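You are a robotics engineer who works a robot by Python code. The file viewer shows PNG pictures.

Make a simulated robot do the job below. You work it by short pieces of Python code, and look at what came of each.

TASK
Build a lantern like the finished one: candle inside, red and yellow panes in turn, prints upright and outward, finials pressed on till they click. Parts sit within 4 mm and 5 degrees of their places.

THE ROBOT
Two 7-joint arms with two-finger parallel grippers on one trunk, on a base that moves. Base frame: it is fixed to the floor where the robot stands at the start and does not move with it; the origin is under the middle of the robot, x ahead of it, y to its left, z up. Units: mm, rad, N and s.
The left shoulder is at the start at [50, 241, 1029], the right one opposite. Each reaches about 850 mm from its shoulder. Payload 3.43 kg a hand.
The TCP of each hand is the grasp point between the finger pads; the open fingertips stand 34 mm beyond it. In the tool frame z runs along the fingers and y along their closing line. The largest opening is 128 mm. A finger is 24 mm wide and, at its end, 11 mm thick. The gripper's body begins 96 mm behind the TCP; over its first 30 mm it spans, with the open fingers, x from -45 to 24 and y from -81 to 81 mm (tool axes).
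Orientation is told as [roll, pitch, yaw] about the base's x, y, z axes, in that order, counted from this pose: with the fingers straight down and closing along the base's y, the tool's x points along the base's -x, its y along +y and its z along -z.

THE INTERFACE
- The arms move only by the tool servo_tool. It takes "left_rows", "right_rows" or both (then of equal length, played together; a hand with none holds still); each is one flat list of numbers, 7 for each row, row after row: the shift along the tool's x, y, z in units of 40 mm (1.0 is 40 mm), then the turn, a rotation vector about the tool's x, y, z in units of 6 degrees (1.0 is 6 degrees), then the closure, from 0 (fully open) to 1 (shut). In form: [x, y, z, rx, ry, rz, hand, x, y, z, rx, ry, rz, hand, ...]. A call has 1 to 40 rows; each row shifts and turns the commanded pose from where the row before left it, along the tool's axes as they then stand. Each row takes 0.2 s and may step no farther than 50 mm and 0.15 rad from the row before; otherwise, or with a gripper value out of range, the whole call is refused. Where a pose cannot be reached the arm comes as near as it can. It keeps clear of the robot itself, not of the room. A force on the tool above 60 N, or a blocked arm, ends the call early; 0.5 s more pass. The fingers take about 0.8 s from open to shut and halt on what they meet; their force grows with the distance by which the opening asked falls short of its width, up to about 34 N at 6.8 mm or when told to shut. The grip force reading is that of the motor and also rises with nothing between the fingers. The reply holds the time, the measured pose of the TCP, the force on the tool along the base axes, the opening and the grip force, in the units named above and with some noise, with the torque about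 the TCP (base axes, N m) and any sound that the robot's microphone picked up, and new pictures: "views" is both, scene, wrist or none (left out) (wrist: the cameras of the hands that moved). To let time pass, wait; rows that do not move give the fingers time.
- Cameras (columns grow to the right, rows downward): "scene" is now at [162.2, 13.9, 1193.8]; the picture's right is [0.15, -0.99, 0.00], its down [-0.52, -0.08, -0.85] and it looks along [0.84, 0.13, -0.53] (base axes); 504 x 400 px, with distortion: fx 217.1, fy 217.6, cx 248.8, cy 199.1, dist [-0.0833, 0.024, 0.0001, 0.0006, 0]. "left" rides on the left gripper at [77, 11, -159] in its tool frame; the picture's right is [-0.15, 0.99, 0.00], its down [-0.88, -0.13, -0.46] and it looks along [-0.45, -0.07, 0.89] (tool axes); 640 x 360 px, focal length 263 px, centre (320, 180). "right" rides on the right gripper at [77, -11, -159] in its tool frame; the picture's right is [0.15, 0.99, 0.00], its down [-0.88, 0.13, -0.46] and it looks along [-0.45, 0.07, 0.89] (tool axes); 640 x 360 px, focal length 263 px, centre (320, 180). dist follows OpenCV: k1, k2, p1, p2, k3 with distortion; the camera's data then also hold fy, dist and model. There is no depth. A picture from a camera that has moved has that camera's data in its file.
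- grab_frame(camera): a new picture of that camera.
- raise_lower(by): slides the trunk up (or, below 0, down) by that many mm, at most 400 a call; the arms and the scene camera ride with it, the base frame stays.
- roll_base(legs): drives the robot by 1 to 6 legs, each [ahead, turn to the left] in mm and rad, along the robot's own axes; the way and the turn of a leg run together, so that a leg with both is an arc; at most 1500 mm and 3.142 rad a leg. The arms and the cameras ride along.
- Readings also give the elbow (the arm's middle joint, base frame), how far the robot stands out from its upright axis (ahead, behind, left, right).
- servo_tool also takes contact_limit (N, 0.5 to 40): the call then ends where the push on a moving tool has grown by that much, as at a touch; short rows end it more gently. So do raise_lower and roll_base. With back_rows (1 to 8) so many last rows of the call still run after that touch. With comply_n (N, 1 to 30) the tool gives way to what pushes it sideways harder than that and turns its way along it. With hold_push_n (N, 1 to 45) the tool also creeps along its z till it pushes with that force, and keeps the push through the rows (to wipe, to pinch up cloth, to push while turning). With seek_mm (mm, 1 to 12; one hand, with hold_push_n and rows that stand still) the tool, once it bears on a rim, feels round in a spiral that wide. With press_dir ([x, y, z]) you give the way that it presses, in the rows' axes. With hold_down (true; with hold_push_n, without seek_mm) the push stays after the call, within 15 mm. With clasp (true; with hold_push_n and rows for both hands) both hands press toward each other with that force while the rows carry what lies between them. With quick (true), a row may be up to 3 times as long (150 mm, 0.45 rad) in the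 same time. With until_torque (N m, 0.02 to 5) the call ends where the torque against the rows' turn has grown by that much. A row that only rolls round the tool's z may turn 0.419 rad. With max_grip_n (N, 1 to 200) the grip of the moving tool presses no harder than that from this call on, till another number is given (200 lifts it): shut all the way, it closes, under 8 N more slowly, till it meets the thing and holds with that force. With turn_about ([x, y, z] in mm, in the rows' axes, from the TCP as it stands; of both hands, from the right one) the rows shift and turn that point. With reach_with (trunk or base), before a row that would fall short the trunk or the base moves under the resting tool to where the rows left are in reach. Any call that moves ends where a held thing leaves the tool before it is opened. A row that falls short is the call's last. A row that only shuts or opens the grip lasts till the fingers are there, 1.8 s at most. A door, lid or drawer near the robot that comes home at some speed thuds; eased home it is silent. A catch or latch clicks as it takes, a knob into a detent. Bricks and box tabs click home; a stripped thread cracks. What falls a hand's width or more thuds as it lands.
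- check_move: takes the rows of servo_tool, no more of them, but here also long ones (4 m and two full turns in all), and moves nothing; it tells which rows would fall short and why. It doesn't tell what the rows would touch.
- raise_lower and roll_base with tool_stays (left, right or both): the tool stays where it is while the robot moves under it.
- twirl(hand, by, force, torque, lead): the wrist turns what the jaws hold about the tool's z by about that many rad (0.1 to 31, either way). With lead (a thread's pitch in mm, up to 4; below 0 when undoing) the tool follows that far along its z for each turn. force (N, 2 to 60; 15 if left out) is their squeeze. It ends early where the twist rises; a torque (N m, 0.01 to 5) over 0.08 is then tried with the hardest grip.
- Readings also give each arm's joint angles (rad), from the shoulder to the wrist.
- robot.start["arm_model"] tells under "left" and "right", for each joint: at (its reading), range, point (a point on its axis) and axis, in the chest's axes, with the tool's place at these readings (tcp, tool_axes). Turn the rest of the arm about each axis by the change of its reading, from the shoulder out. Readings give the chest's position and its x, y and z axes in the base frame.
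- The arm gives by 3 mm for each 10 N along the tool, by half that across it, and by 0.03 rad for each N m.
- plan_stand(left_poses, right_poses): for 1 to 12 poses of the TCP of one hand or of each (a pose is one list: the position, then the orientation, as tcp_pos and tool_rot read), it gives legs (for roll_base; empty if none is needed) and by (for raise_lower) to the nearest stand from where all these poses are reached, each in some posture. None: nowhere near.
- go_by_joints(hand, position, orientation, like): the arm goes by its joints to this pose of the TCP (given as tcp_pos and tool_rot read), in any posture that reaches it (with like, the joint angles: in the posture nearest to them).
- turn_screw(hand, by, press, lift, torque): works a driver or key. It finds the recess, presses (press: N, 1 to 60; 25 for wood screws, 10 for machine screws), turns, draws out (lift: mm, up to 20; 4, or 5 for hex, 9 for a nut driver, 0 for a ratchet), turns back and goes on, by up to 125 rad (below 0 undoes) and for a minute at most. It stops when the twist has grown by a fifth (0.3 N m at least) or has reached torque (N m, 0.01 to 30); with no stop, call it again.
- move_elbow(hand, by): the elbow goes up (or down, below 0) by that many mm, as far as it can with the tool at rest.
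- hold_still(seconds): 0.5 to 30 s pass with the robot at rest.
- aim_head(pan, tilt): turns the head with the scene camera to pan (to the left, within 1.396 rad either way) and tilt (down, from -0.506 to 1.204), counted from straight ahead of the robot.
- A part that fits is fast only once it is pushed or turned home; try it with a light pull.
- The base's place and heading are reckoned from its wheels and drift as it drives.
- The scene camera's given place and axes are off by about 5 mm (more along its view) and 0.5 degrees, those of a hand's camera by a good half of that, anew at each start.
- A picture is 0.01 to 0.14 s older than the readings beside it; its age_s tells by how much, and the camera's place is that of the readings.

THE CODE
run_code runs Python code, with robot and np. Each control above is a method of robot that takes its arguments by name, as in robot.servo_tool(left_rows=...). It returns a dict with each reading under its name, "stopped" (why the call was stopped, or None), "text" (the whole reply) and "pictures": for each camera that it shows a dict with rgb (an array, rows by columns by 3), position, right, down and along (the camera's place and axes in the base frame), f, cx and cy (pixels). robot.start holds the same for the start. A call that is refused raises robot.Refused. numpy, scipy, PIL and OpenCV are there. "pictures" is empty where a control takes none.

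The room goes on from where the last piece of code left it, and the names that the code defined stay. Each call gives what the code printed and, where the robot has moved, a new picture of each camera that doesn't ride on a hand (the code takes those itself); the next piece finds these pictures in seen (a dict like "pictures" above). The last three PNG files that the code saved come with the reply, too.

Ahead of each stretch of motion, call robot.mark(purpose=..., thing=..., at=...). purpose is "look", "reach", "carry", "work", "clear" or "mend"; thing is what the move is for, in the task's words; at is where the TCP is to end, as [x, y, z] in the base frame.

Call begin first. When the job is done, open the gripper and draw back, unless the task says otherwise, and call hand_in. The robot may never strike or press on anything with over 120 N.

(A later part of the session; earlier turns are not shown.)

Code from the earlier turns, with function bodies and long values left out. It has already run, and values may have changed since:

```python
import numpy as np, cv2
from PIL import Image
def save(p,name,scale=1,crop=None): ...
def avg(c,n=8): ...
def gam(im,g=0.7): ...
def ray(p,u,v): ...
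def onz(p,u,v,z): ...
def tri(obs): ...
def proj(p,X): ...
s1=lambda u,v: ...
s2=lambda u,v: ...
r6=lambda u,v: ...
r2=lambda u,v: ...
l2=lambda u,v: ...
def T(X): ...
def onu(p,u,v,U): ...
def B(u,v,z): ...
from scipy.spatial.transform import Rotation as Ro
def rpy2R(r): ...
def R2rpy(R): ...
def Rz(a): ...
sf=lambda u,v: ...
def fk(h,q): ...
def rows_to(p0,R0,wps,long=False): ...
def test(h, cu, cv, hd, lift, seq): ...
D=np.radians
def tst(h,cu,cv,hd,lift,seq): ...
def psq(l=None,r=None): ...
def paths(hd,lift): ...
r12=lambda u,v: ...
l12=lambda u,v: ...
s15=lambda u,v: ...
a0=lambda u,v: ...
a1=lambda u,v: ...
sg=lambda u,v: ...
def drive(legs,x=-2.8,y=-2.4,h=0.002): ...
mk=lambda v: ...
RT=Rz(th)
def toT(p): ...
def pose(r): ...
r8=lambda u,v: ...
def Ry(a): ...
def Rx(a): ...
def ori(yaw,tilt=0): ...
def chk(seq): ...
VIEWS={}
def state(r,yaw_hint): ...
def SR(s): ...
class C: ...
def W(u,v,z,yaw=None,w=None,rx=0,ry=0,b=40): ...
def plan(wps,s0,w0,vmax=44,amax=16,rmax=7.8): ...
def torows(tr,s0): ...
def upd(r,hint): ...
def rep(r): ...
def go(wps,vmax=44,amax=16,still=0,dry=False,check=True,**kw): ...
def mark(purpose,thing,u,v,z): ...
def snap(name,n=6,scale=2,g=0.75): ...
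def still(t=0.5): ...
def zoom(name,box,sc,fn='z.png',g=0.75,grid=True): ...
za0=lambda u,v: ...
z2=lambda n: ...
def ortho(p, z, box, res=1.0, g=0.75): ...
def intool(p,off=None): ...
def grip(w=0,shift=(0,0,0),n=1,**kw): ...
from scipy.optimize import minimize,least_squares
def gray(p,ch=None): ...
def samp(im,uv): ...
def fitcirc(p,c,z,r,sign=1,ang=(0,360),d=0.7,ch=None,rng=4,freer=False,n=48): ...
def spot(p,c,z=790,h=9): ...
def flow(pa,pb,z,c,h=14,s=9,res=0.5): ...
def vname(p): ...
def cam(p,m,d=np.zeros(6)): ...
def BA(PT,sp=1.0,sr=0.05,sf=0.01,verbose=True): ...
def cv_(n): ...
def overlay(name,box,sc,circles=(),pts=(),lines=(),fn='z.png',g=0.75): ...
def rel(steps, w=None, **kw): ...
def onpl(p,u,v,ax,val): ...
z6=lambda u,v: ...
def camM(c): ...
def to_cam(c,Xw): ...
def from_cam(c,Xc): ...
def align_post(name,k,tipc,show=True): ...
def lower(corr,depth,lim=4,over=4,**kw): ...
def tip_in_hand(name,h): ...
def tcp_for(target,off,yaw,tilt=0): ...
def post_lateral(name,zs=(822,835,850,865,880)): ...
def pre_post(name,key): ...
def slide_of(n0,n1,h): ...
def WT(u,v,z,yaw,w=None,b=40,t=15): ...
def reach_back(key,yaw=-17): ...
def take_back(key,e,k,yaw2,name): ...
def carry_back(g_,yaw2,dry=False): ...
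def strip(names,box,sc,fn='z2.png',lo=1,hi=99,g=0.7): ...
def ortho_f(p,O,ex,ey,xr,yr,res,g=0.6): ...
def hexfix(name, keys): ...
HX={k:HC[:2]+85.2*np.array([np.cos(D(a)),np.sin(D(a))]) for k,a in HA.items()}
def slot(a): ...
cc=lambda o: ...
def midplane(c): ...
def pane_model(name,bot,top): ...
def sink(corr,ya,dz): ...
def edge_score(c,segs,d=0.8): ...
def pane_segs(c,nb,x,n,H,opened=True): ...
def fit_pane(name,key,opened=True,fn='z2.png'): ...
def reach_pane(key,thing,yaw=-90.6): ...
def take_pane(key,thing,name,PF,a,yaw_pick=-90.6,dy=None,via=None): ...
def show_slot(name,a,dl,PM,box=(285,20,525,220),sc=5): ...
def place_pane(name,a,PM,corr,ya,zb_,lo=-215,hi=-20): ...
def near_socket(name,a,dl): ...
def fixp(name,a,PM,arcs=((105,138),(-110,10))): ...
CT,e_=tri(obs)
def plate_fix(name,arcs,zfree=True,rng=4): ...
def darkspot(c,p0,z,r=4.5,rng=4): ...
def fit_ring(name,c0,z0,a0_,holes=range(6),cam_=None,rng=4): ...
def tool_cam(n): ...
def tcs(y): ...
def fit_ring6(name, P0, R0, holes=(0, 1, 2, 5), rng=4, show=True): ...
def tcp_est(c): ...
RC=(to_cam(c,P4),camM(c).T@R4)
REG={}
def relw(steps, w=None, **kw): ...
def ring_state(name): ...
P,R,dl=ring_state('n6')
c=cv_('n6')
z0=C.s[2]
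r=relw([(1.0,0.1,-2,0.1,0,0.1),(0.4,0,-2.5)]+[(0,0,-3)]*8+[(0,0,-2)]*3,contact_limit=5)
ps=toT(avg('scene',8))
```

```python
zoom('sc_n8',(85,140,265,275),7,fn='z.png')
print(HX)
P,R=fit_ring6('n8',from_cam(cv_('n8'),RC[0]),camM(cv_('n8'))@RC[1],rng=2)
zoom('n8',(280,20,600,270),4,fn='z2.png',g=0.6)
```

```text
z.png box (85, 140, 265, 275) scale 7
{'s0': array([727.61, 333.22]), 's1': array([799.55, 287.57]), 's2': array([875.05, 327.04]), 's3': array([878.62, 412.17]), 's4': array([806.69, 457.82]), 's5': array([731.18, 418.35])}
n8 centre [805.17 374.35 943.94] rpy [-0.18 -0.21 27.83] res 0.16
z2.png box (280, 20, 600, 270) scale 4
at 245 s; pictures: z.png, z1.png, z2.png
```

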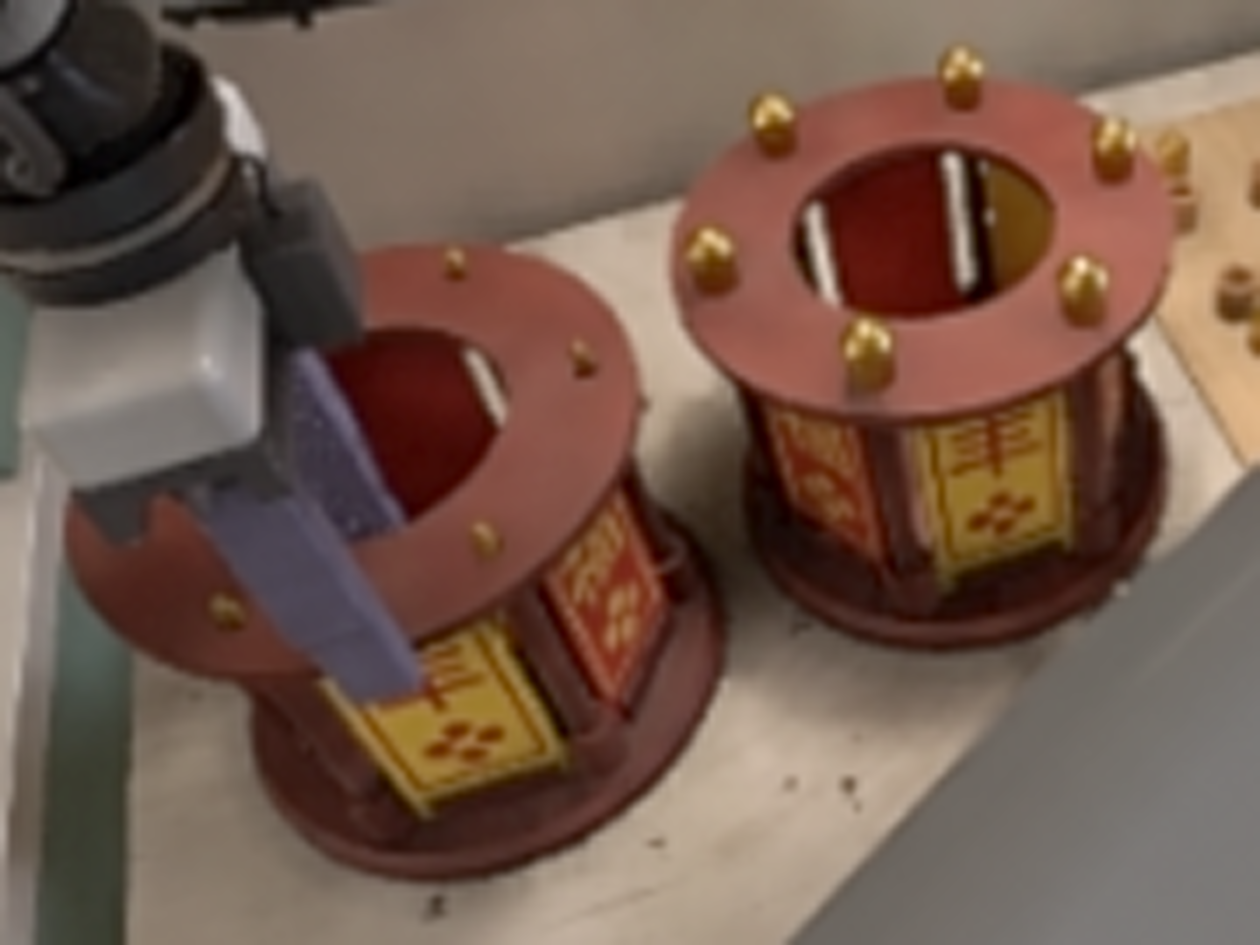

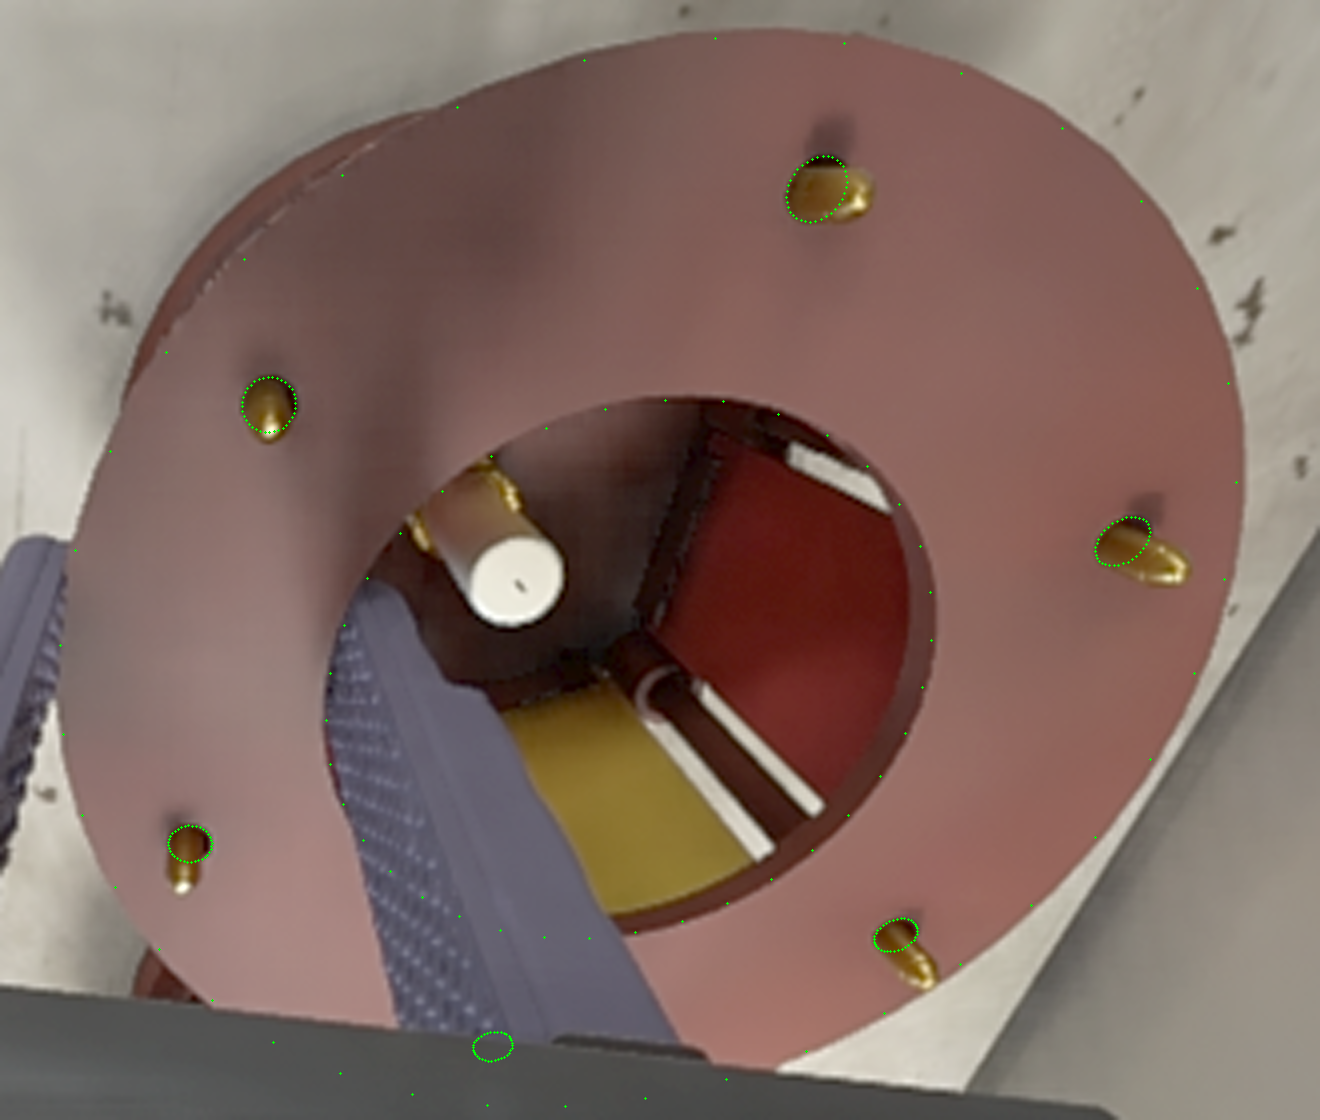

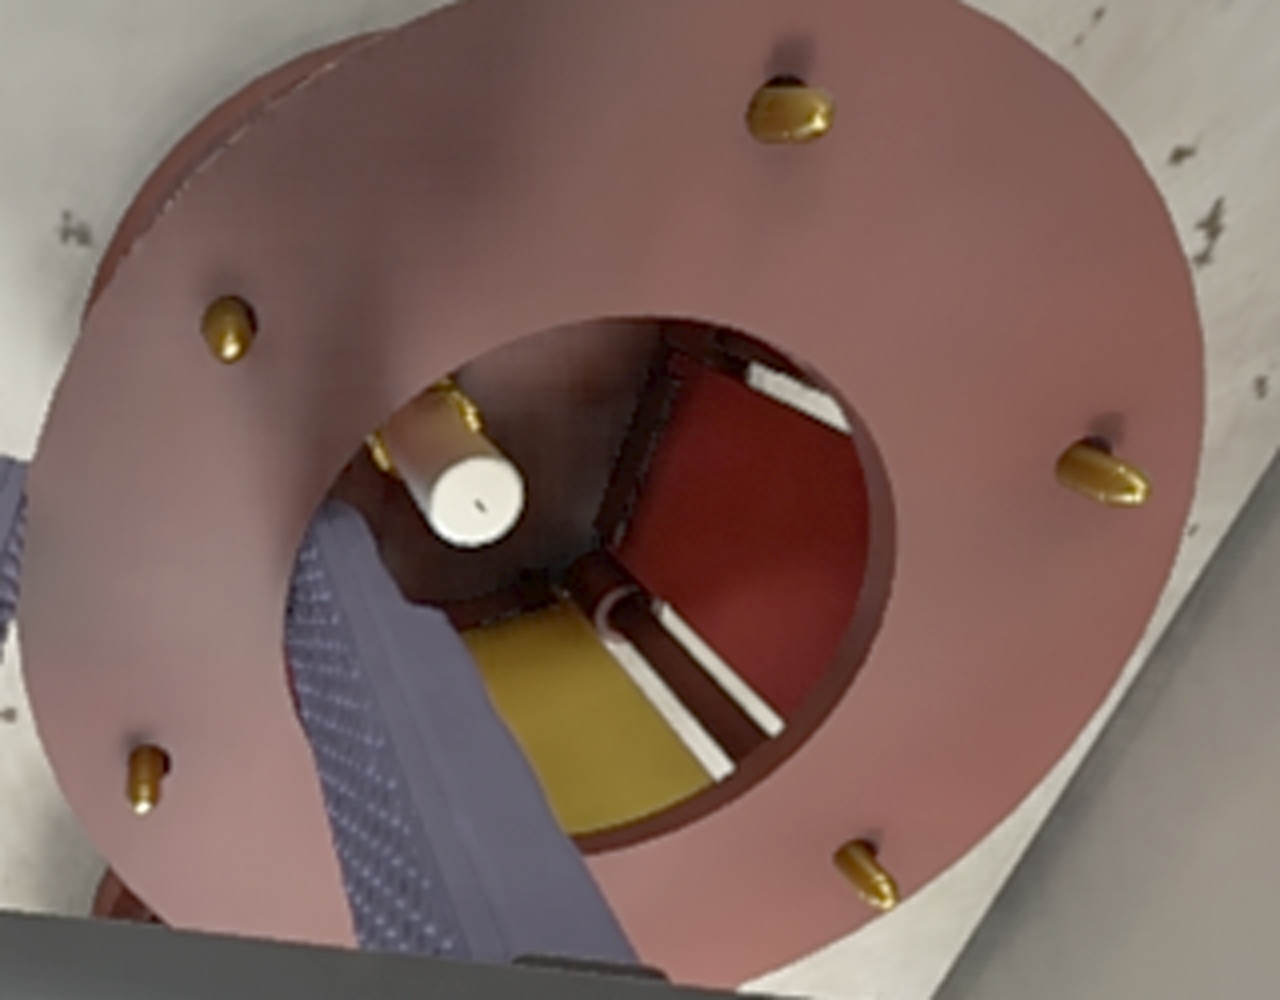

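```python
FIN={'A':(1008,-121),'B':(983,-39),'3':(836,-26),'4':(705,-36),'5':(662,-290),'6':(595,-272)}
def views_of(pt,z=805,names=None):
    out=[]
    for n in (names or VIEWS):
        if n.startswith('sc'): continue
        c=cv_(n);X=np.array([*pt,z]);d=(X-c['position'])@c['along']
        if d<30: continue
        q=proj(c,X)[0]
        if 12<q[0]<628 and 12<q[1]<225+ q[0]*0.08-10: out.append((np.linalg.norm(X-c['position']),n,q))
    return sorted(out,key=lambda o:o[0])
def tiles(pt,z=805,k=10,half=32,names=None,fn='z.png',sz=256,cols=5,draw=None,g=0.7):
    vs=views_of(pt,z,names)[:k];ims=[];maps=[]
    for d,n,q in vs:
        c=cv_(n);dd=(np.array([*pt,z])-c['position'])@c['along'];h=half*c['f']/dd
        sc=sz/(2*h);M=np.array([[sc,0,sz/2-.5-sc*q[0]],[0,sc,sz/2-.5-sc*q[1]]])
        im=cv2.warpAffine(gam(c['rgb'],g),M,(sz,sz),flags=cv2.INTER_CUBIC)
        if draw is not None:
            for p_ in draw(c): cv2.circle(im,tuple(int(round(t)) for t in M@[*p_,1]),1,(0,255,0),-1)
        cv2.putText(im,'%s %d'%(n,d),(4,16),0,.55,(255,255,255),1);ims.append(im);maps.append((n,M))
    while len(ims)%cols: ims.append(np.zeros((sz,sz,3),np.uint8))
    Image.fromarray(np.vstack([np.hstack(ims[i:i+cols]) for i in range(0,len(ims),cols)])).save(fn)
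    return maps
for k,fn in (('3','z.png'),('4','z1.png'),('B','z2.png')):
    tiles(FIN[k],fn=fn)
    print(k,[(n,int(d)) for d,n,q in views_of(FIN[k])][:14])
```

```text
3 [('b2', 237), ('b1', 237), ('c1', 239), ('c2', 239), ('a4', 245), ('a3', 245), ('d1', 255), ('d2', 256), ('k1', 258), ('k2', 259), ('h1', 266), ('h2', 266), ('d2b', 289), ('h2b', 297)]
4 [('j2', 248), ('j1', 249), ('h1', 250), ('h2', 252), ('i1', 259), ('i2', 259), ('h2b', 283), ('a2b', 376), ('a2', 376), ('i4', 473), ('i3', 561)]
B [('e1', 258), ('e2', 258), ('f1', 260), ('f2', 260), ('g2', 269), ('g1', 269), ('e2b', 291), ('f2b', 291), ('g2b', 300), ('c1', 301), ('c2', 302), ('b1', 302), ('b2', 303), ('d1', 311)]
at 245 s; pictures: z.png, z1.png, z2.png
```

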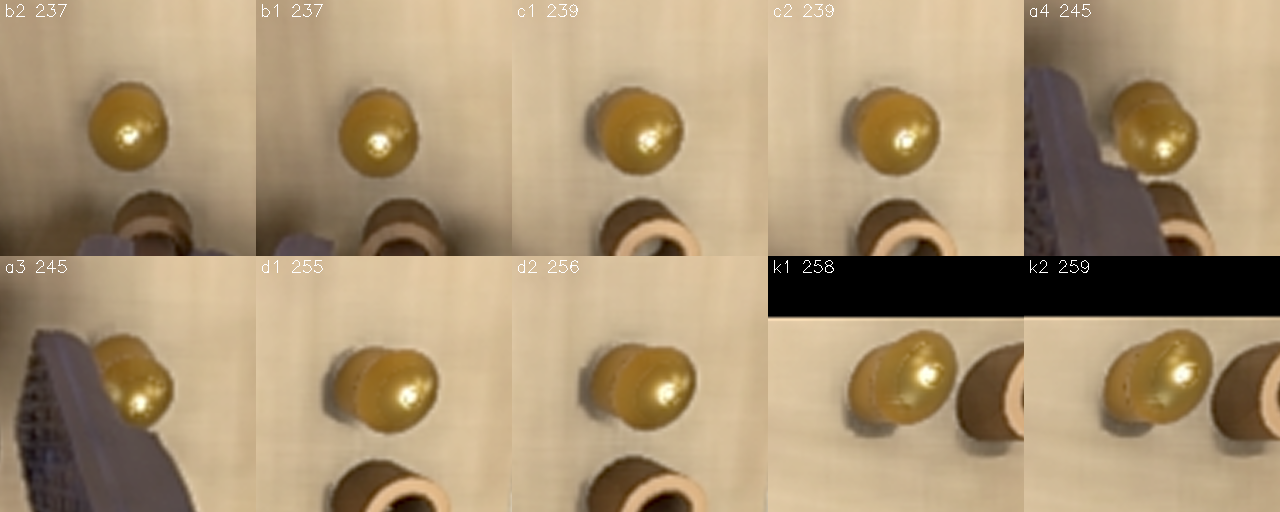

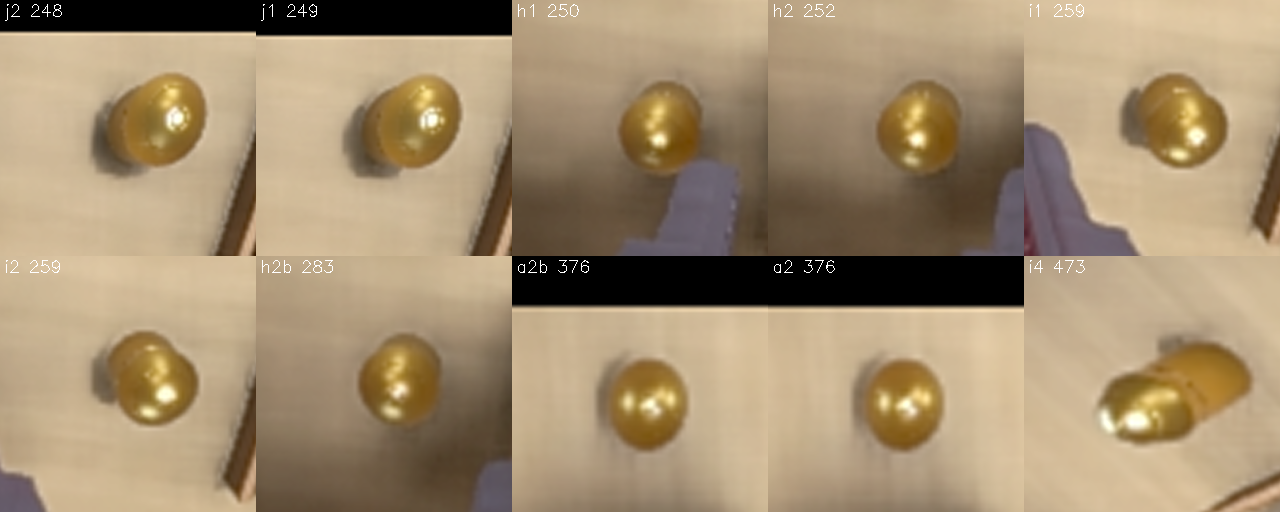

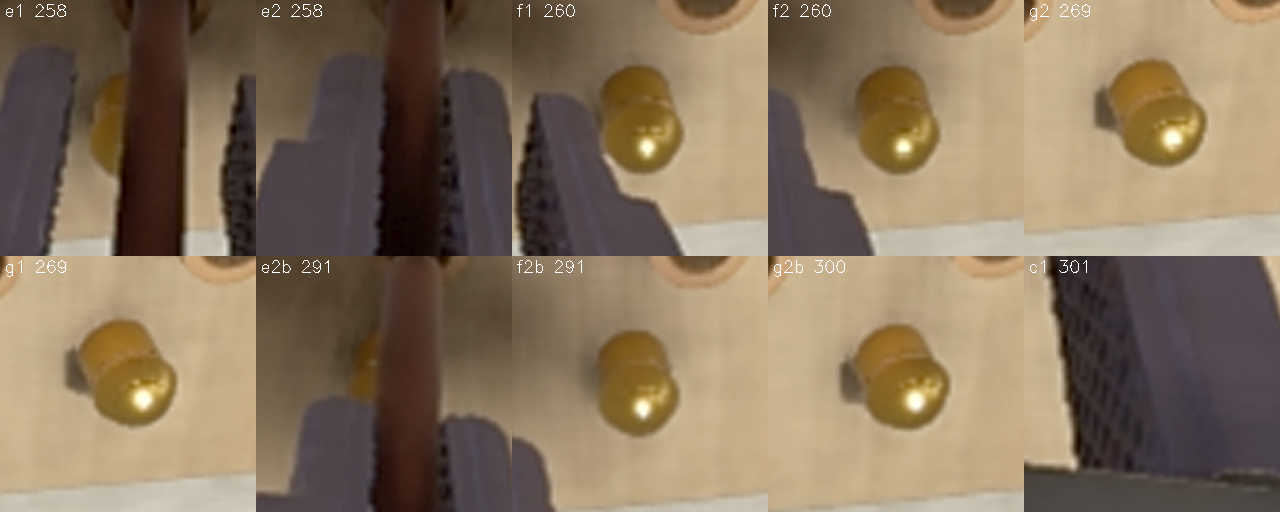

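```python
for k,fn in (('A','z.png'),('5','z1.png'),('6','z2.png')):
    tiles(FIN[k],fn=fn,k=15)
    print(k,[(n,int(d)) for d,n,q in views_of(FIN[k])][:15])
```

```text
A [('g1', 274), ('g2', 275), ('f1', 282), ('f2', 282), ('e1', 296), ('e2', 296), ('g2b', 305), ('f2b', 311), ('e2b', 324), ('d2b', 345), ('k1', 365), ('k2', 366), ('h2', 395), ('h1', 395), ('h2b', 417)]
5 [('n3', 253), ('n2', 254), ('m2', 274), ('n1', 274), ('m1', 274), ('n4', 275), ('l1', 283), ('l2', 284)]
6 [('m2', 266), ('m1', 267), ('l1', 299), ('l2', 300)]
at 245 s; pictures: z.png, z1.png, z2.png
```

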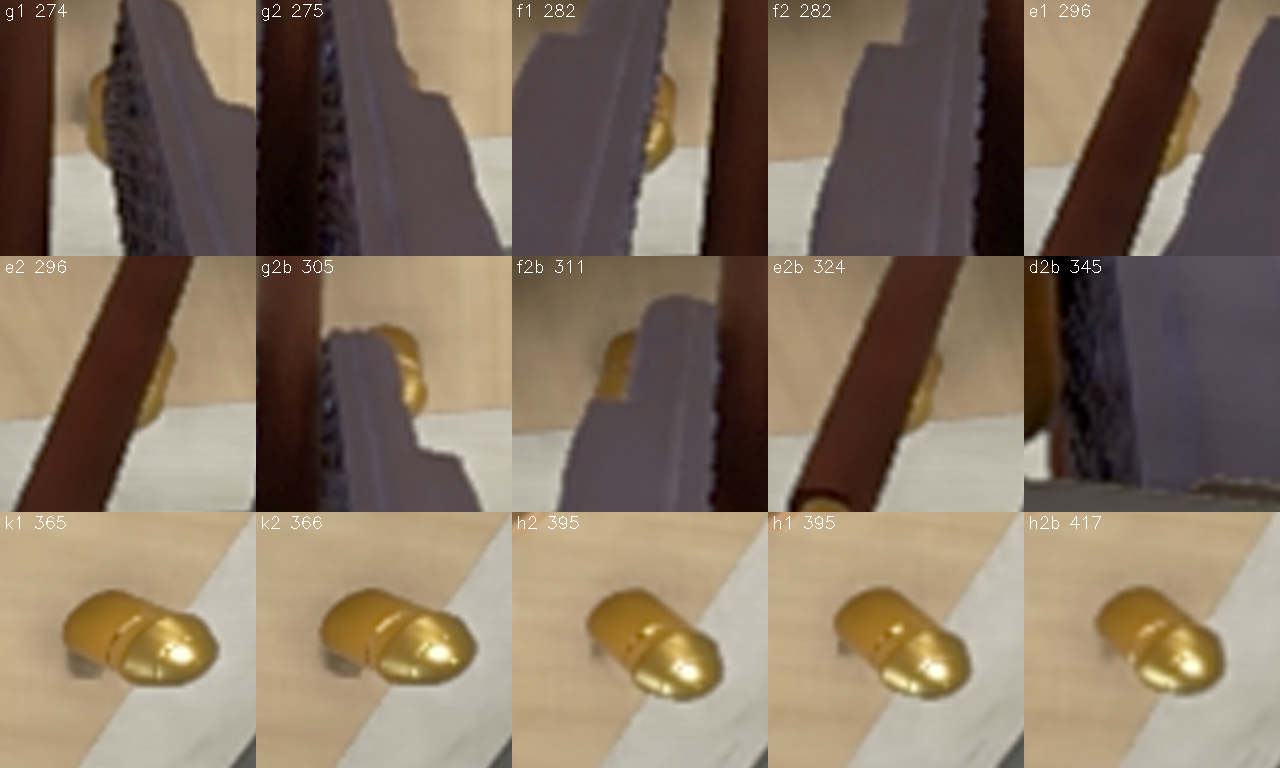

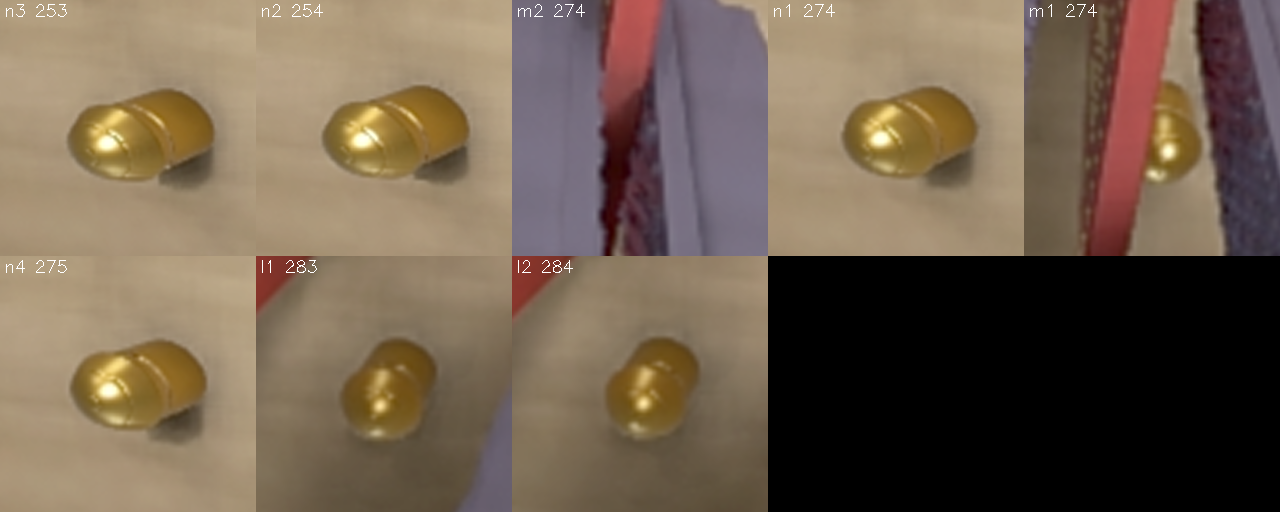

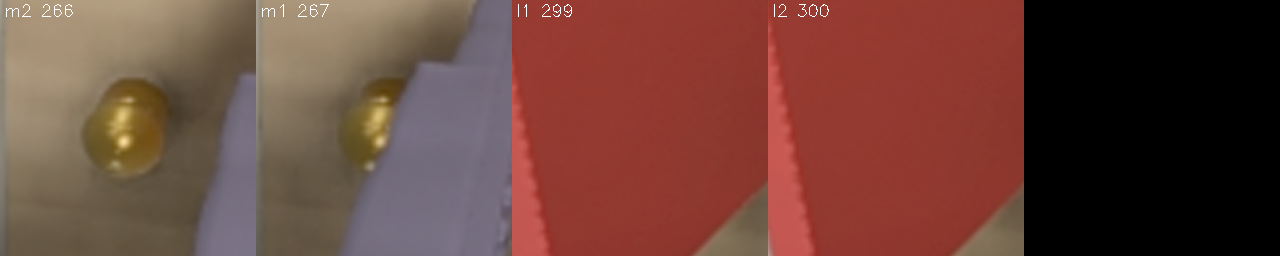

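```python
from scipy.spatial import ConvexHull
from matplotlib.path import Path as MP
```

```text
Traceback (most recent call last):
  File "code118", line 2, in <module>
    from matplotlib.path import Path as MP
ModuleNotFoundError: No module named 'matplotlib'
at 245 s; pictures: none, as the robot has not moved
```

```python
def gold(c):
    a=c['rgb'].astype(float);return np.clip((a[:,:,1]-a[:,:,2])/(a[:,:,1]+a[:,:,2]+10),0,.45)
NA=np.linspace(0,2*np.pi,48,endpoint=False);NE=np.stack([np.cos(NA),np.sin(NA)],1)
def fin_outline(c,P,sh,R=np.eye(3)):
    # P: centre of the foot; returns outline points and outward normals (pixels)
    r1,h1,r2,z2_,b2=sh
    e=np.c_[NE,np.zeros(48)]
    cyl=np.vstack([r1*e,r1*e+[0,0,h1]])
    ph=np.linspace(-.3,np.pi/2,14)
    ell=np.vstack([r2*np.cos(p)*e+[0,0,z2_+b2*np.sin(p)] for p in ph])
    qs=[proj(c,P+x@R.T) for x in (cyl,ell)]
    sup=[(q@NE.T) for q in qs];hs=[s.max(0) for s in sup]
    pts=[];ns=[]
    for i in (0,1):
        # support points, smoothed by soft-argmax
        w=np.exp((sup[i]-hs[i])/0.02);p=(w.T@qs[i])/w.sum(0)[:,None]
        p+=NE*(hs[i]-(p*NE).sum(1))[:,None]
        out=((p@NE.T-hs[1-i]).max(1))
        wt=np.clip(out/0.5+0.0,0,1)
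        pts.append(p);ns.append(wt)
    return np.vstack(pts),np.vstack([NE,NE]),np.concatenate(ns)
def fin_score(c,g,P,sh,R=np.eye(3),mask=None,d=.8):
    p,n,w=fin_outline(c,P,sh,R)
    if mask is not None: w=w*mask(p,n)
    return (w*(samp(g,p-d*n)-samp(g,p+d*n))).sum()/(w.sum()+1e-6)
def NM(f,x0,st=.5,**kw):
    x0=np.array(x0,float);return minimize(f,x0,method='Nelder-Mead',options=dict(initial_simplex=np.vstack([x0,x0+np.eye(len(x0))*st]),xatol=.02,fatol=1e-5,**kw))
OBS={'3':['b2','c1','d1','k1','h1'],'4':['j1','h2','i1','i4','h2b'],'B':['f1','g1','g2b','f2b'],'A':['k1','k2','h1','h2','h2b'],'5':['n3','n1','n4','l1'],'6':['m2']}
CV={n:cv_(n) for v in OBS.values() for n in v};GG={n:gold(CV[n]) for n in CV}
sh=np.array([8.3,15,9.3,16.5,12.]);FP={}
for it in range(3):
    for k in OBS:
        for n in OBS[k]:
            f=lambda x:-fin_score(CV[n],GG[n],np.array([*x,793.5]),sh)
            x0=FP.get((k,n))
            if x0 is None: x0=min(([FIN[k][0]+i,FIN[k][1]+j] for i in range(-4,5,2) for j in range(-4,5,2)),key=f)
            FP[k,n]=NM(f,x0).x
    use=[('3','d1'),('3','k1'),('B','g1'),('B','f2b'),('A','k1'),('A','h1'),('5','n3'),('5','n1'),('5','l1'),('4','i4')]
    def f(x):
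        return -sum(fin_score(CV[n],GG[n],np.array([*FP[k,n],793.5]),x) for k,n in use)
    sh=NM(f,sh,maxiter=150).x;print(sh)
for k in OBS: print(k,[(n,FP[k,n].round(1)) for n in OBS[k]])
```

```text
[ 8.07 22.37  9.33 18.02  8.22]
[ 8.13 21.28  9.31 18.77  5.09]
[ 8.16 21.15  9.32 18.69  5.03]
3 [('b2', array([835.3, -25.6])), ('c1', array([836.4, -26.8])), ('d1', array([837.1, -25.7])), ('k1', array([837. , -25.3])), ('h1', array([836.8, -26.4]))]
4 [('j1', array([711.1, -34.3])), ('h2', array([711.4, -34.6])), ('i1', array([711.5, -33.2])), ('i4', array([709.5, -32.9])), ('h2b', array([709.4, -34.2]))]
B [('f1', array([980.3, -39. ])), ('g1', array([979.5, -39.7])), ('g2b', array([981.2, -38.1])), ('f2b', array([982.6, -40.1]))]
A [('k1', array([1010. , -120.4])), ('k2', array([1010.2, -120.1])), ('h1', array([1009.8, -122.1])), ('h2', array([1012.1, -122.1])), ('h2b', array([1010.1, -121.4]))]
5 [('n3', array([ 665.7, -291.3])), ('n1', array([ 665.8, -290.5])), ('n4', array([ 665.3, -289.7])), ('l1', array([ 663.6, -291. ]))]
6 [('m2', array([ 595.1, -271.4]))]
at 245 s; pictures: none, as the robot has not moved
```

```python
def rectv(c,P,half=22,res=0.11,g=0.7,zc=13):
    # virtual view square to the line of sight, z up; returns picture and elevation
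    X0=np.array(P)+[0,0,zc];d=X0-c['position'];d/=np.linalg.norm(d)
    r=np.cross(d,[0,0,1]);r/=np.linalg.norm(r);up=np.cross(r,d)
    t=np.arange(-half,half,res);A,Bv=np.meshgrid(t,-t)
    uv=proj(c,X0+A.reshape(-1,1)*r+Bv.reshape(-1,1)*up).astype(np.float32)
    im=cv2.remap(gam(c['rgb'],g),uv[:,0].reshape(A.shape),uv[:,1].reshape(A.shape),cv2.INTER_CUBIC)
    im=np.ascontiguousarray(im);el=np.arcsin(-d[2])
    for z in range(0,36,5):
        y=int((half-(z-zc)*np.cos(el))/res);cv2.line(im,(int(half/res)-5,y),(int(half/res)+5,y),(0,255,255),1);cv2.putText(im,str(z),(int(half/res)+8,y+4),0,.35,(0,255,255),1)
    for x in (-10,10): cv2.line(im,(int((half+x)/res),0),(int((half+x)/res),20),(0,255,255),1)
    cv2.putText(im,'el %.0f d %.0f'%(np.degrees(el),np.linalg.norm(X0-c['position'])),(4,im.shape[0]-6),0,.5,(255,255,255),1)
    return im
ims=[rectv(CV[n],[*FP[k,n],793.5]) for k,n in [('5','n3'),('5','n1'),('A','k1'),('4','i4'),('B','g1'),('3','b2')]]
Image.fromarray(np.vstack([np.hstack(ims[:3]),np.hstack(ims[3:])])).save('z.png')
for a in range(6):
    pt=np.array([826,146])+85.2*np.array([np.cos(D(86.6+60*a)),np.sin(D(86.6+60*a))])
    print(a,pt,[(n,int(d)) for d,n,q in views_of(pt,955)][:6])
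```

```text
0 [831.05 231.05] [('j5', 115), ('j4', 146), ('g3', 196), ('j3', 274), ('a1', 294), ('i3', 320)]
1 [754.87 192.9 ] [('a1', 272), ('i3', 311), ('l3', 375), ('m3', 397), ('a0', 418)]
2 [749.82 107.85] [('a2b', 279), ('a2', 279), ('a1', 299), ('i3', 358)]
3 [820.95  60.95] [('b2', 116), ('b1', 117), ('h2b', 151), ('a2b', 268), ('a2', 268), ('a1', 342)]
4 [897.13  99.1 ] [('e2b', 155), ('a2b', 318), ('a2', 318), ('j3', 335), ('a1', 359), ('m3', 469)]
5 [902.18 184.15] [('j4', 198), ('j3', 305), ('a1', 337), ('a2b', 370), ('a2', 370), ('m3', 404)]
at 245 s; pictures: z.png
```

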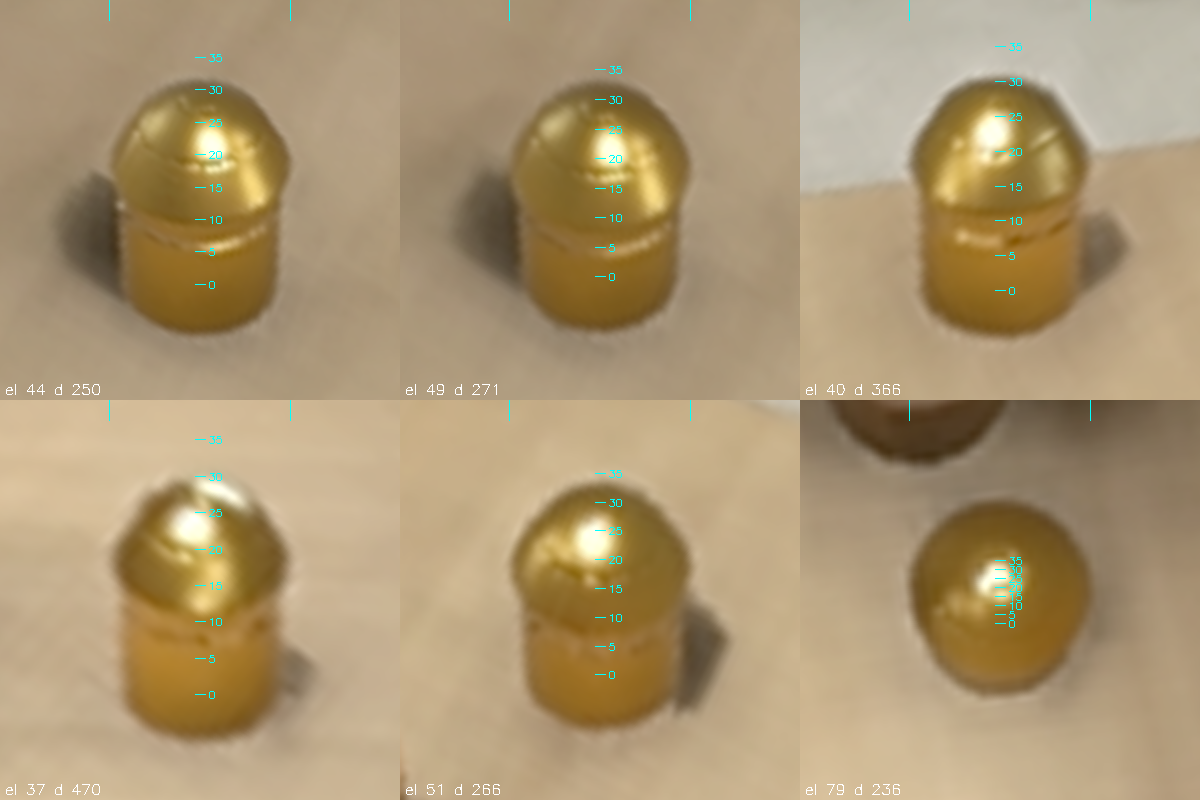

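```python
c=cv_('n8');R_=SR(c['s']);tcp=tcp_est(c)
def toolray(u,v):
    o,d=ray(c,(u+.5)/2-.5,(v+.5)/2-.5);return R_.T@(o-tcp),R_.T@d
for nm,(u,v) in dict(a=(190,457),b=(1100,553),c=(45,578),d=(1217,680),e=(60,598),f=(1200,693),fl=(400,473),fr=(890,528)).items():
    o,d=toolray(u,v)
    print(nm,'at x=24',(o+d*(24-o[0])/d[0]).round(1),'at z=-96',(o+d*(-96-o[2])/d[2]).round(1),'at z=-87',(o+d*(-87-o[2])/d[2]).round(1))
am=robot.start['arm_model']['right'];print(am)
print(C.r['text'])
```

```text
a at x=24 [  24.   -64.  -102.1] at z=-96 [ 18.4 -69.7 -96. ] at z=-87 [ 10.1 -78.  -87. ]
b at x=24 [  24.    65.5 -101.9] at z=-96 [ 18.7  73.6 -96. ] at z=-87 [ 10.5  86.1 -87. ]
c at x=24 [  24.   -63.9 -121.3] at z=-96 [-11.3 -99.5 -96. ] at z=-87 [ -23.8 -112.2  -87. ]
d at x=24 [  24.    64.1 -121. ] at z=-96 [-10.6 115.8 -96. ] at z=-87 [-23.1 134.4 -87. ]
e at x=24 [  24.   -60.8 -123.2] at z=-96 [-16.1 -98.8 -96. ] at z=-87 [ -29.4 -111.3  -87. ]
f at x=24 [  24.    60.  -122.8] at z=-96 [-15.1 115.2 -96. ] at z=-87 [-28.2 133.7 -87. ]
fl at x=24 [  24.   -37.6 -100.9] at z=-96 [ 19.6 -39.7 -96. ] at z=-87 [ 11.6 -43.7 -87. ]
fr at x=24 [  24.    32.7 -101.3] at z=-96 [ 19.2  36.9 -96. ] at z=-87 [ 11.1  44.  -87. ]
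{'at': [1.93225, 0.41242, -1.44548, 1.33518, -1.29783, 1.90223, -2.15094], 'range': [[-1.15192, 2.96706], [-0.40143, 2.56563], [-2.56563, 2.56563], [0.03491, 2.51327], [-2.86234, 2.86234], [-2.00713, 2.00713], [-3.00197, 3.00197]], 'point': [[50.0, -176.8, 0.0], [50.0, -241.2, 0.0], [129.7, -278.4, 30.1], [322.2, -347.2, 105.6], [387.1, -283.4, 142.0], [493.0, -122.2, 208.5], [493.0, -122.2, 153.5]], 'axis': [[0.0, -1.0, 0.0], [0.3537, 0.0, -0.9354], [0.8569, -0.4009, 0.324], [-0.3978, -0.1145, 0.9103], [0.5188, 0.7903, 0.3261], [-0.8359, 0.5488, -0.0001], [0.0005, 0.0006, -1.0]], 'slides': [False, False, False, False, False, False, False], 'tcp': [493.1, -122.1, -27.5], 'tool_axes': [[-1.0, 0.0007, -0.0005], [0.0007, 1.0, 0.0006], [0.0005, 0.0006, -1.0]]}
time: 244.8
left_tcp_pos: [311.3, 621.0, 1197.5]
left_tool_rot: [-0.001, 0.002, 0.697]
left_ft_force: [0.1, 0.3, -0.1]
left_moment: [-0.02, 0.01, -0.04]
left_width: 128.2
left_finger_force: 0.1
left_joint angles: [1.99, 0.833, -1.227, 2.037, -0.979, 1.988, -1.756]
left_elbow: [92.2, 779.7, 1300.6]
right_tcp_pos: [665.5, 476.9, 960.2]
right_tool_rot: [-0.003, 0.0, -1.455]
right_ft_force: [0.1, 0.1, 1.1]
right_moment: [-0.12, 0.0, 0.0]
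right_width: 48.6
right_finger_force: 33.8
right_joint angles: [1.44, 0.548, -1.417, 1.58, -1.681, 1.656, 0.028]
right_elbow: [687.2, 179.5, 1170.6]
right joints allow a turn about the tool's z of: [2.967, -2.967]
trunk travel left (down, up): [-376.0, 25.0]
robot x, y, heading: [193.9, 270.0, 0.699]
stands out: [564.0, 280.0, 524.0, 451.0]
chest position: [193.7, 267.3, 1203.1]
chest axes: [[0.7675, 0.6411, 0.0001], [-0.6411, 0.7675, 0.0], [-0.0001, 0.0, 1.0]]
head pan, tilt: [-0.949, 0.852]
stopped in row 12 (right hand): the force on the tool changed by as much as was asked; the commanded pose now lies on the row's line, as far along as the tool got
at 245 s; pictures: none, as the robot has not moved
```

```python
def orth2(n,z,ctr,half=60,res=.3):
    im=np.ascontiguousarray(ortho(cv_(n),z,(ctr[0]-half,ctr[0]+half,ctr[1]-half,ctr[1]+half),res))
    N=im.shape[0]
    for k in range(-half+10,half,10):
        p=int((half-k)/res);cv2.line(im,(p,0),(p,8),(0,255,255),1);cv2.line(im,(0,p),(8,p),(0,255,255),1)
        if k%20==0: cv2.putText(im,str(int(ctr[0]+k)),(10,p+4),0,.35,(0,255,255),1);cv2.putText(im,str(int(ctr[1]+k)),(p-10,20),0,.35,(0,255,255),1)
    cv2.putText(im,'%s z%d'%(n,z),(30,N-6),0,.5,(255,255,255),1);return im[:400,:400]
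ims=[orth2('j1',806,(710,-30)),orth2('h2b',806,(710,-30)),orth2('d1',818,(840,-30)),orth2('n1',806,(660,-290)),orth2('m2',806,(600,-270)),orth2('b2',818,(840,-30))]
Image.fromarray(np.vstack([np.hstack(ims[:3]),np.hstack(ims[3:])])).save('z.png')
save(gam(VIEWS['b2']['rgb'],.7),'z1.png',2)
save(gam(VIEWS['n1']['rgb'],.7),'z2.png',2)
```

```text
at 245 s; pictures: z.png, z1.png, z2.png
```

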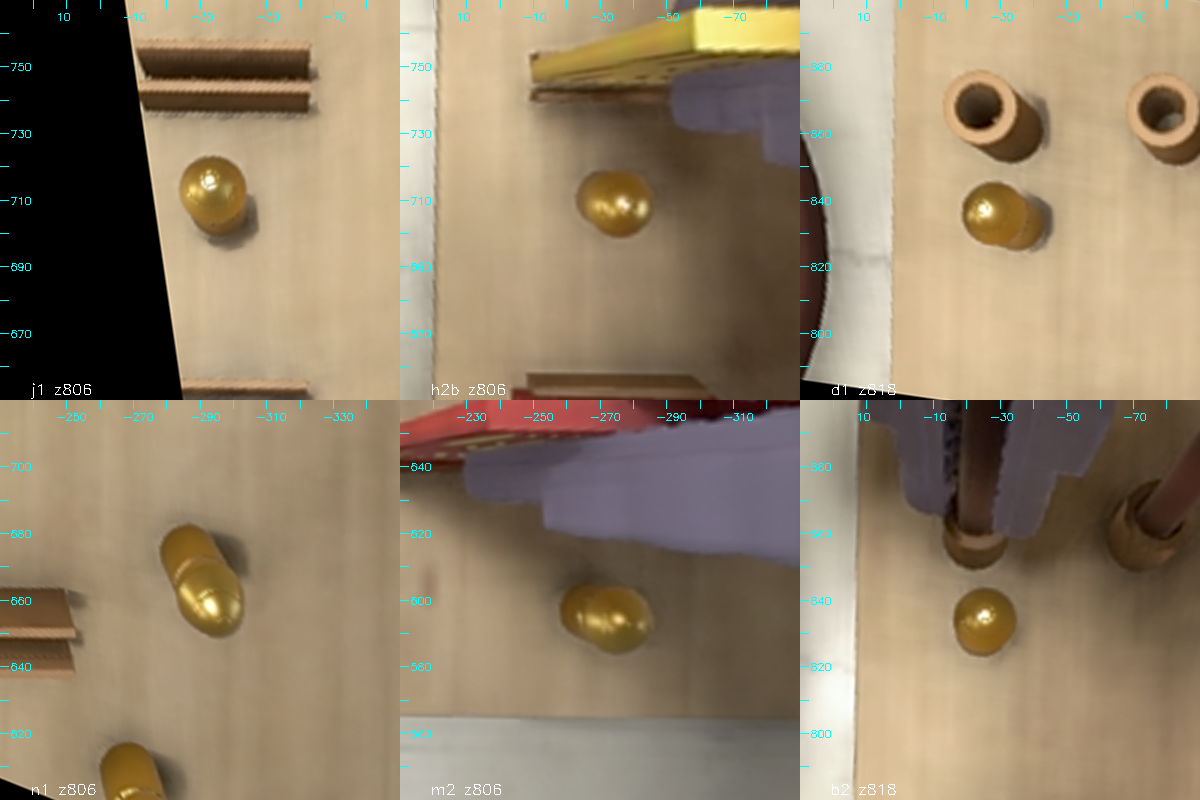

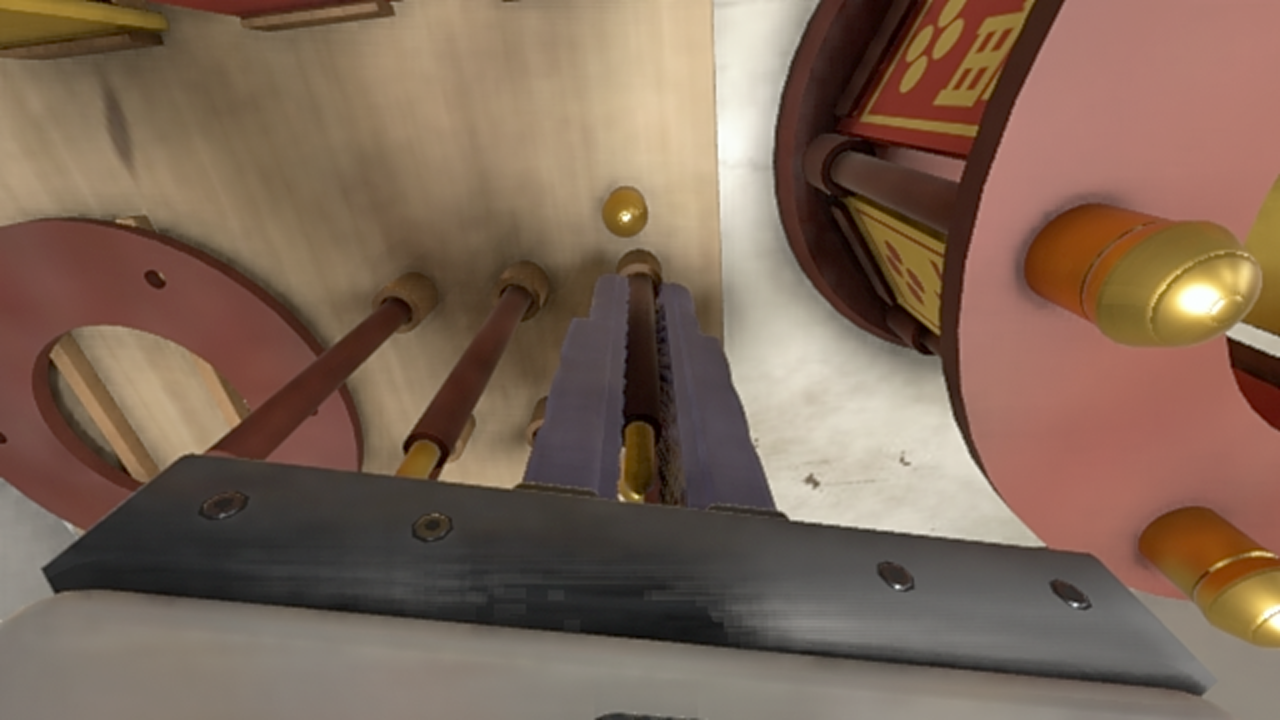

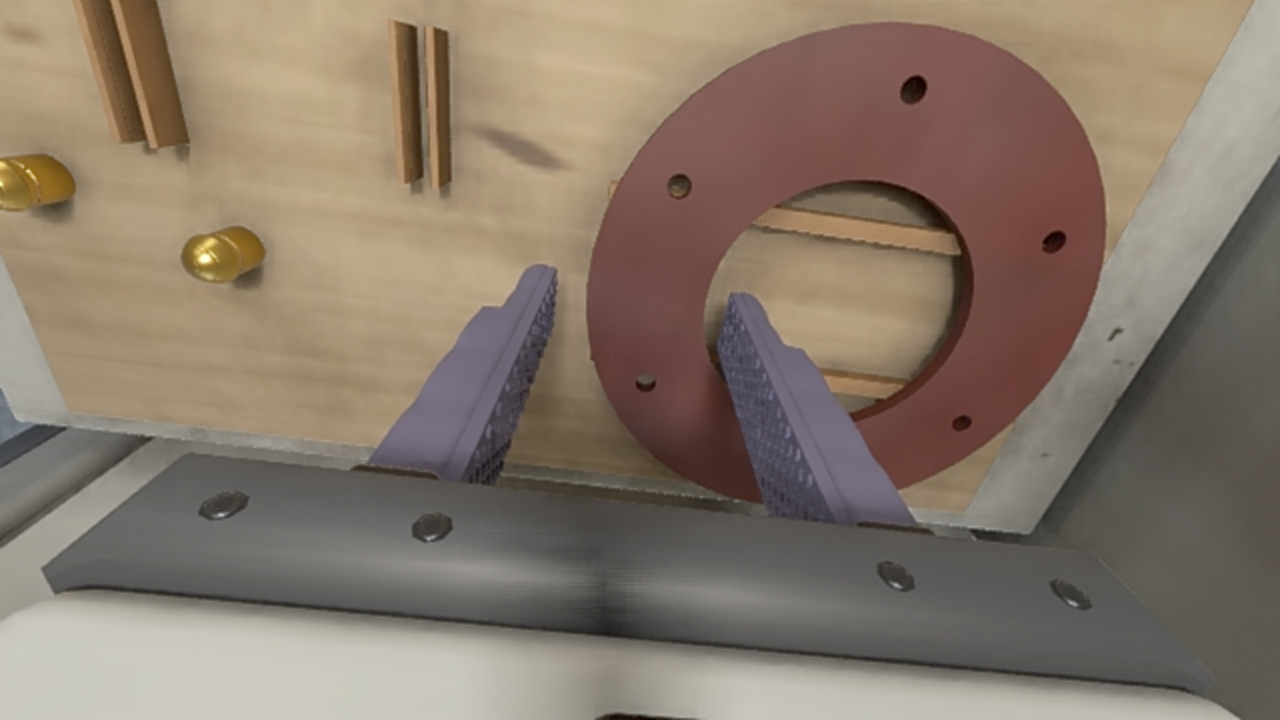

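```python
def fin_outline(c,P,sh,R=np.eye(3)):
    r1,r2,z2_,r3,z3,H=sh
    e=np.c_[NE,np.zeros(48)]
    cyl=np.vstack([r1*e,r1*e+[0,0,z2_-4]])
    ell=np.vstack([r*e+[0,0,z] for r,z in ((r1,z2_-4),(r2,z2_),(r3,z3),(r3*.6,z3+(H-z3)*.7),(.5,H))])
    qs=[proj(c,P+x@R.T) for x in (cyl,ell)]
    sup=[(q@NE.T) for q in qs];hs=[s.max(0) for s in sup]
    pts=[];ns=[]
    for i in (0,1):
        w=np.exp((sup[i]-hs[i])/0.02);p=(w.T@qs[i])/w.sum(0)[:,None]
        p+=NE*(hs[i]-(p*NE).sum(1))[:,None]
        out=((p@NE.T-hs[1-i]).max(1))
        pts.append(p);ns.append(np.clip(out/0.5,0,1))
    return np.vstack(pts),np.vstack([NE,NE]),np.concatenate(ns)
def edge_score(c,P,sh,R=np.eye(3),mask=None,d=.8):
    # colour edge across the outline, gold side inside
    p,n,w=fin_outline(c,P,sh,R)
    if mask is not None: w=w*mask(p,n)
    if 'G' not in c: c['G']=gold(c)
    return (w*(samp(c['G'],p-d*n)-samp(c['G'],p+d*n))).sum()/(w.sum()+1e-6)
sh=np.array([8.5,9.6,18.5,7.4,24,28.5])
def fit_fin(c,x0,z=793.5,rng=4,mask=None):
    f=lambda x:-edge_score(c,np.array([*x,z]),sh,mask=mask)
    x0=min(([x0[0]+i,x0[1]+j] for i in np.arange(-rng,rng+.1,1) for j in np.arange(-rng,rng+.1,1)),key=f)
    o=NM(f,x0);return o.x,-o.fun
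for k in OBS:
    for n in OBS[k]: FP[k,n]=fit_fin(CV[n],FP[k,n],rng=2)[0]
    print(k,[(n,FP[k,n].round(1)) for n in OBS[k]])
def showfin(items,fn='z.png',sz=300,half=24,cols=4,g=.7):
    ims=[]
    for c,P,*R in items:
        X=np.array(P)+[0,0,13];q=proj(c,X)[0];h=half*c['f']/((X-c['position'])@c['along']);sc=sz/(2*h)
        M=np.array([[sc,0,sz/2-.5-sc*q[0]],[0,sc,sz/2-.5-sc*q[1]]]);im=cv2.warpAffine(gam(c['rgb'],g),M,(sz,sz),flags=cv2.INTER_CUBIC)
        p,n,w=fin_outline(c,np.array(P),sh,*R)
        for p_ in p[w>.3]: cv2.circle(im,tuple(int(round(t)) for t in M@[*p_,1]),1,(0,255,0),-1)
        ims.append(im)
    cols=min(cols,len(ims))
    while len(ims)%cols: ims.append(np.zeros((sz,sz,3),np.uint8))
    Image.fromarray(np.vstack([np.hstack(ims[i:i+cols]) for i in range(0,len(ims),cols)])).save(fn)
c=CV['b2'];x,q=fit_fin(c,(821,61),945);print('on the finished lantern',x,q)
showfin([(CV[n],[*FP[k,n],793.5]) for k,n in use]+[(c,[*x,945])]+[(CV['b2'],[*FP['3','b2'],793.5])])
for uv in [(958,300),(972,200),(1010,90),(957,380),(985,465)]: print(onz(*cc(z2('b2')(*uv)),945))
```

```text
3 [('b2', array([835.4, -25.6])), ('c1', array([836.4, -26.8])), ('d1', array([837.1, -25.7])), ('k1', array([837.1, -25.3])), ('h1', array([836.8, -26.4]))]
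4 [('j1', array([711.1, -34.3])), ('h2', array([711.4, -34.8])), ('i1', array([711.5, -33.2])), ('i4', array([709.4, -33.2])), ('h2b', array([709.5, -34.4]))]
B [('f1', array([980.3, -39.1])), ('g1', array([979.5, -39.8])), ('g2b', array([981.2, -38.1])), ('f2b', array([982.6, -40.1]))]
A [('k1', array([1009.8, -120.4])), ('k2', array([1010., -120.])), ('h1', array([1009.4, -121.9])), ('h2', array([1011.7, -121.9])), ('h2b', array([1009.6, -121.1]))]
5 [('n3', array([ 665.6, -291.4])), ('n1', array([ 665.8, -290.6])), ('n4', array([ 665.2, -289.8])), ('l1', array([ 663.6, -291.4]))]
6 [('m2', array([ 595.1, -271.7]))]
on the finished lantern [824.87  60.39] 0.13080817959175442
[831.77  41.04 945.  ]
[813.38  40.52 945.  ]
[796.83  43.57 945.  ]
[849.35  43.58 945.  ]
[872.13  53.16 945.  ]
at 245 s; pictures: z.png
```

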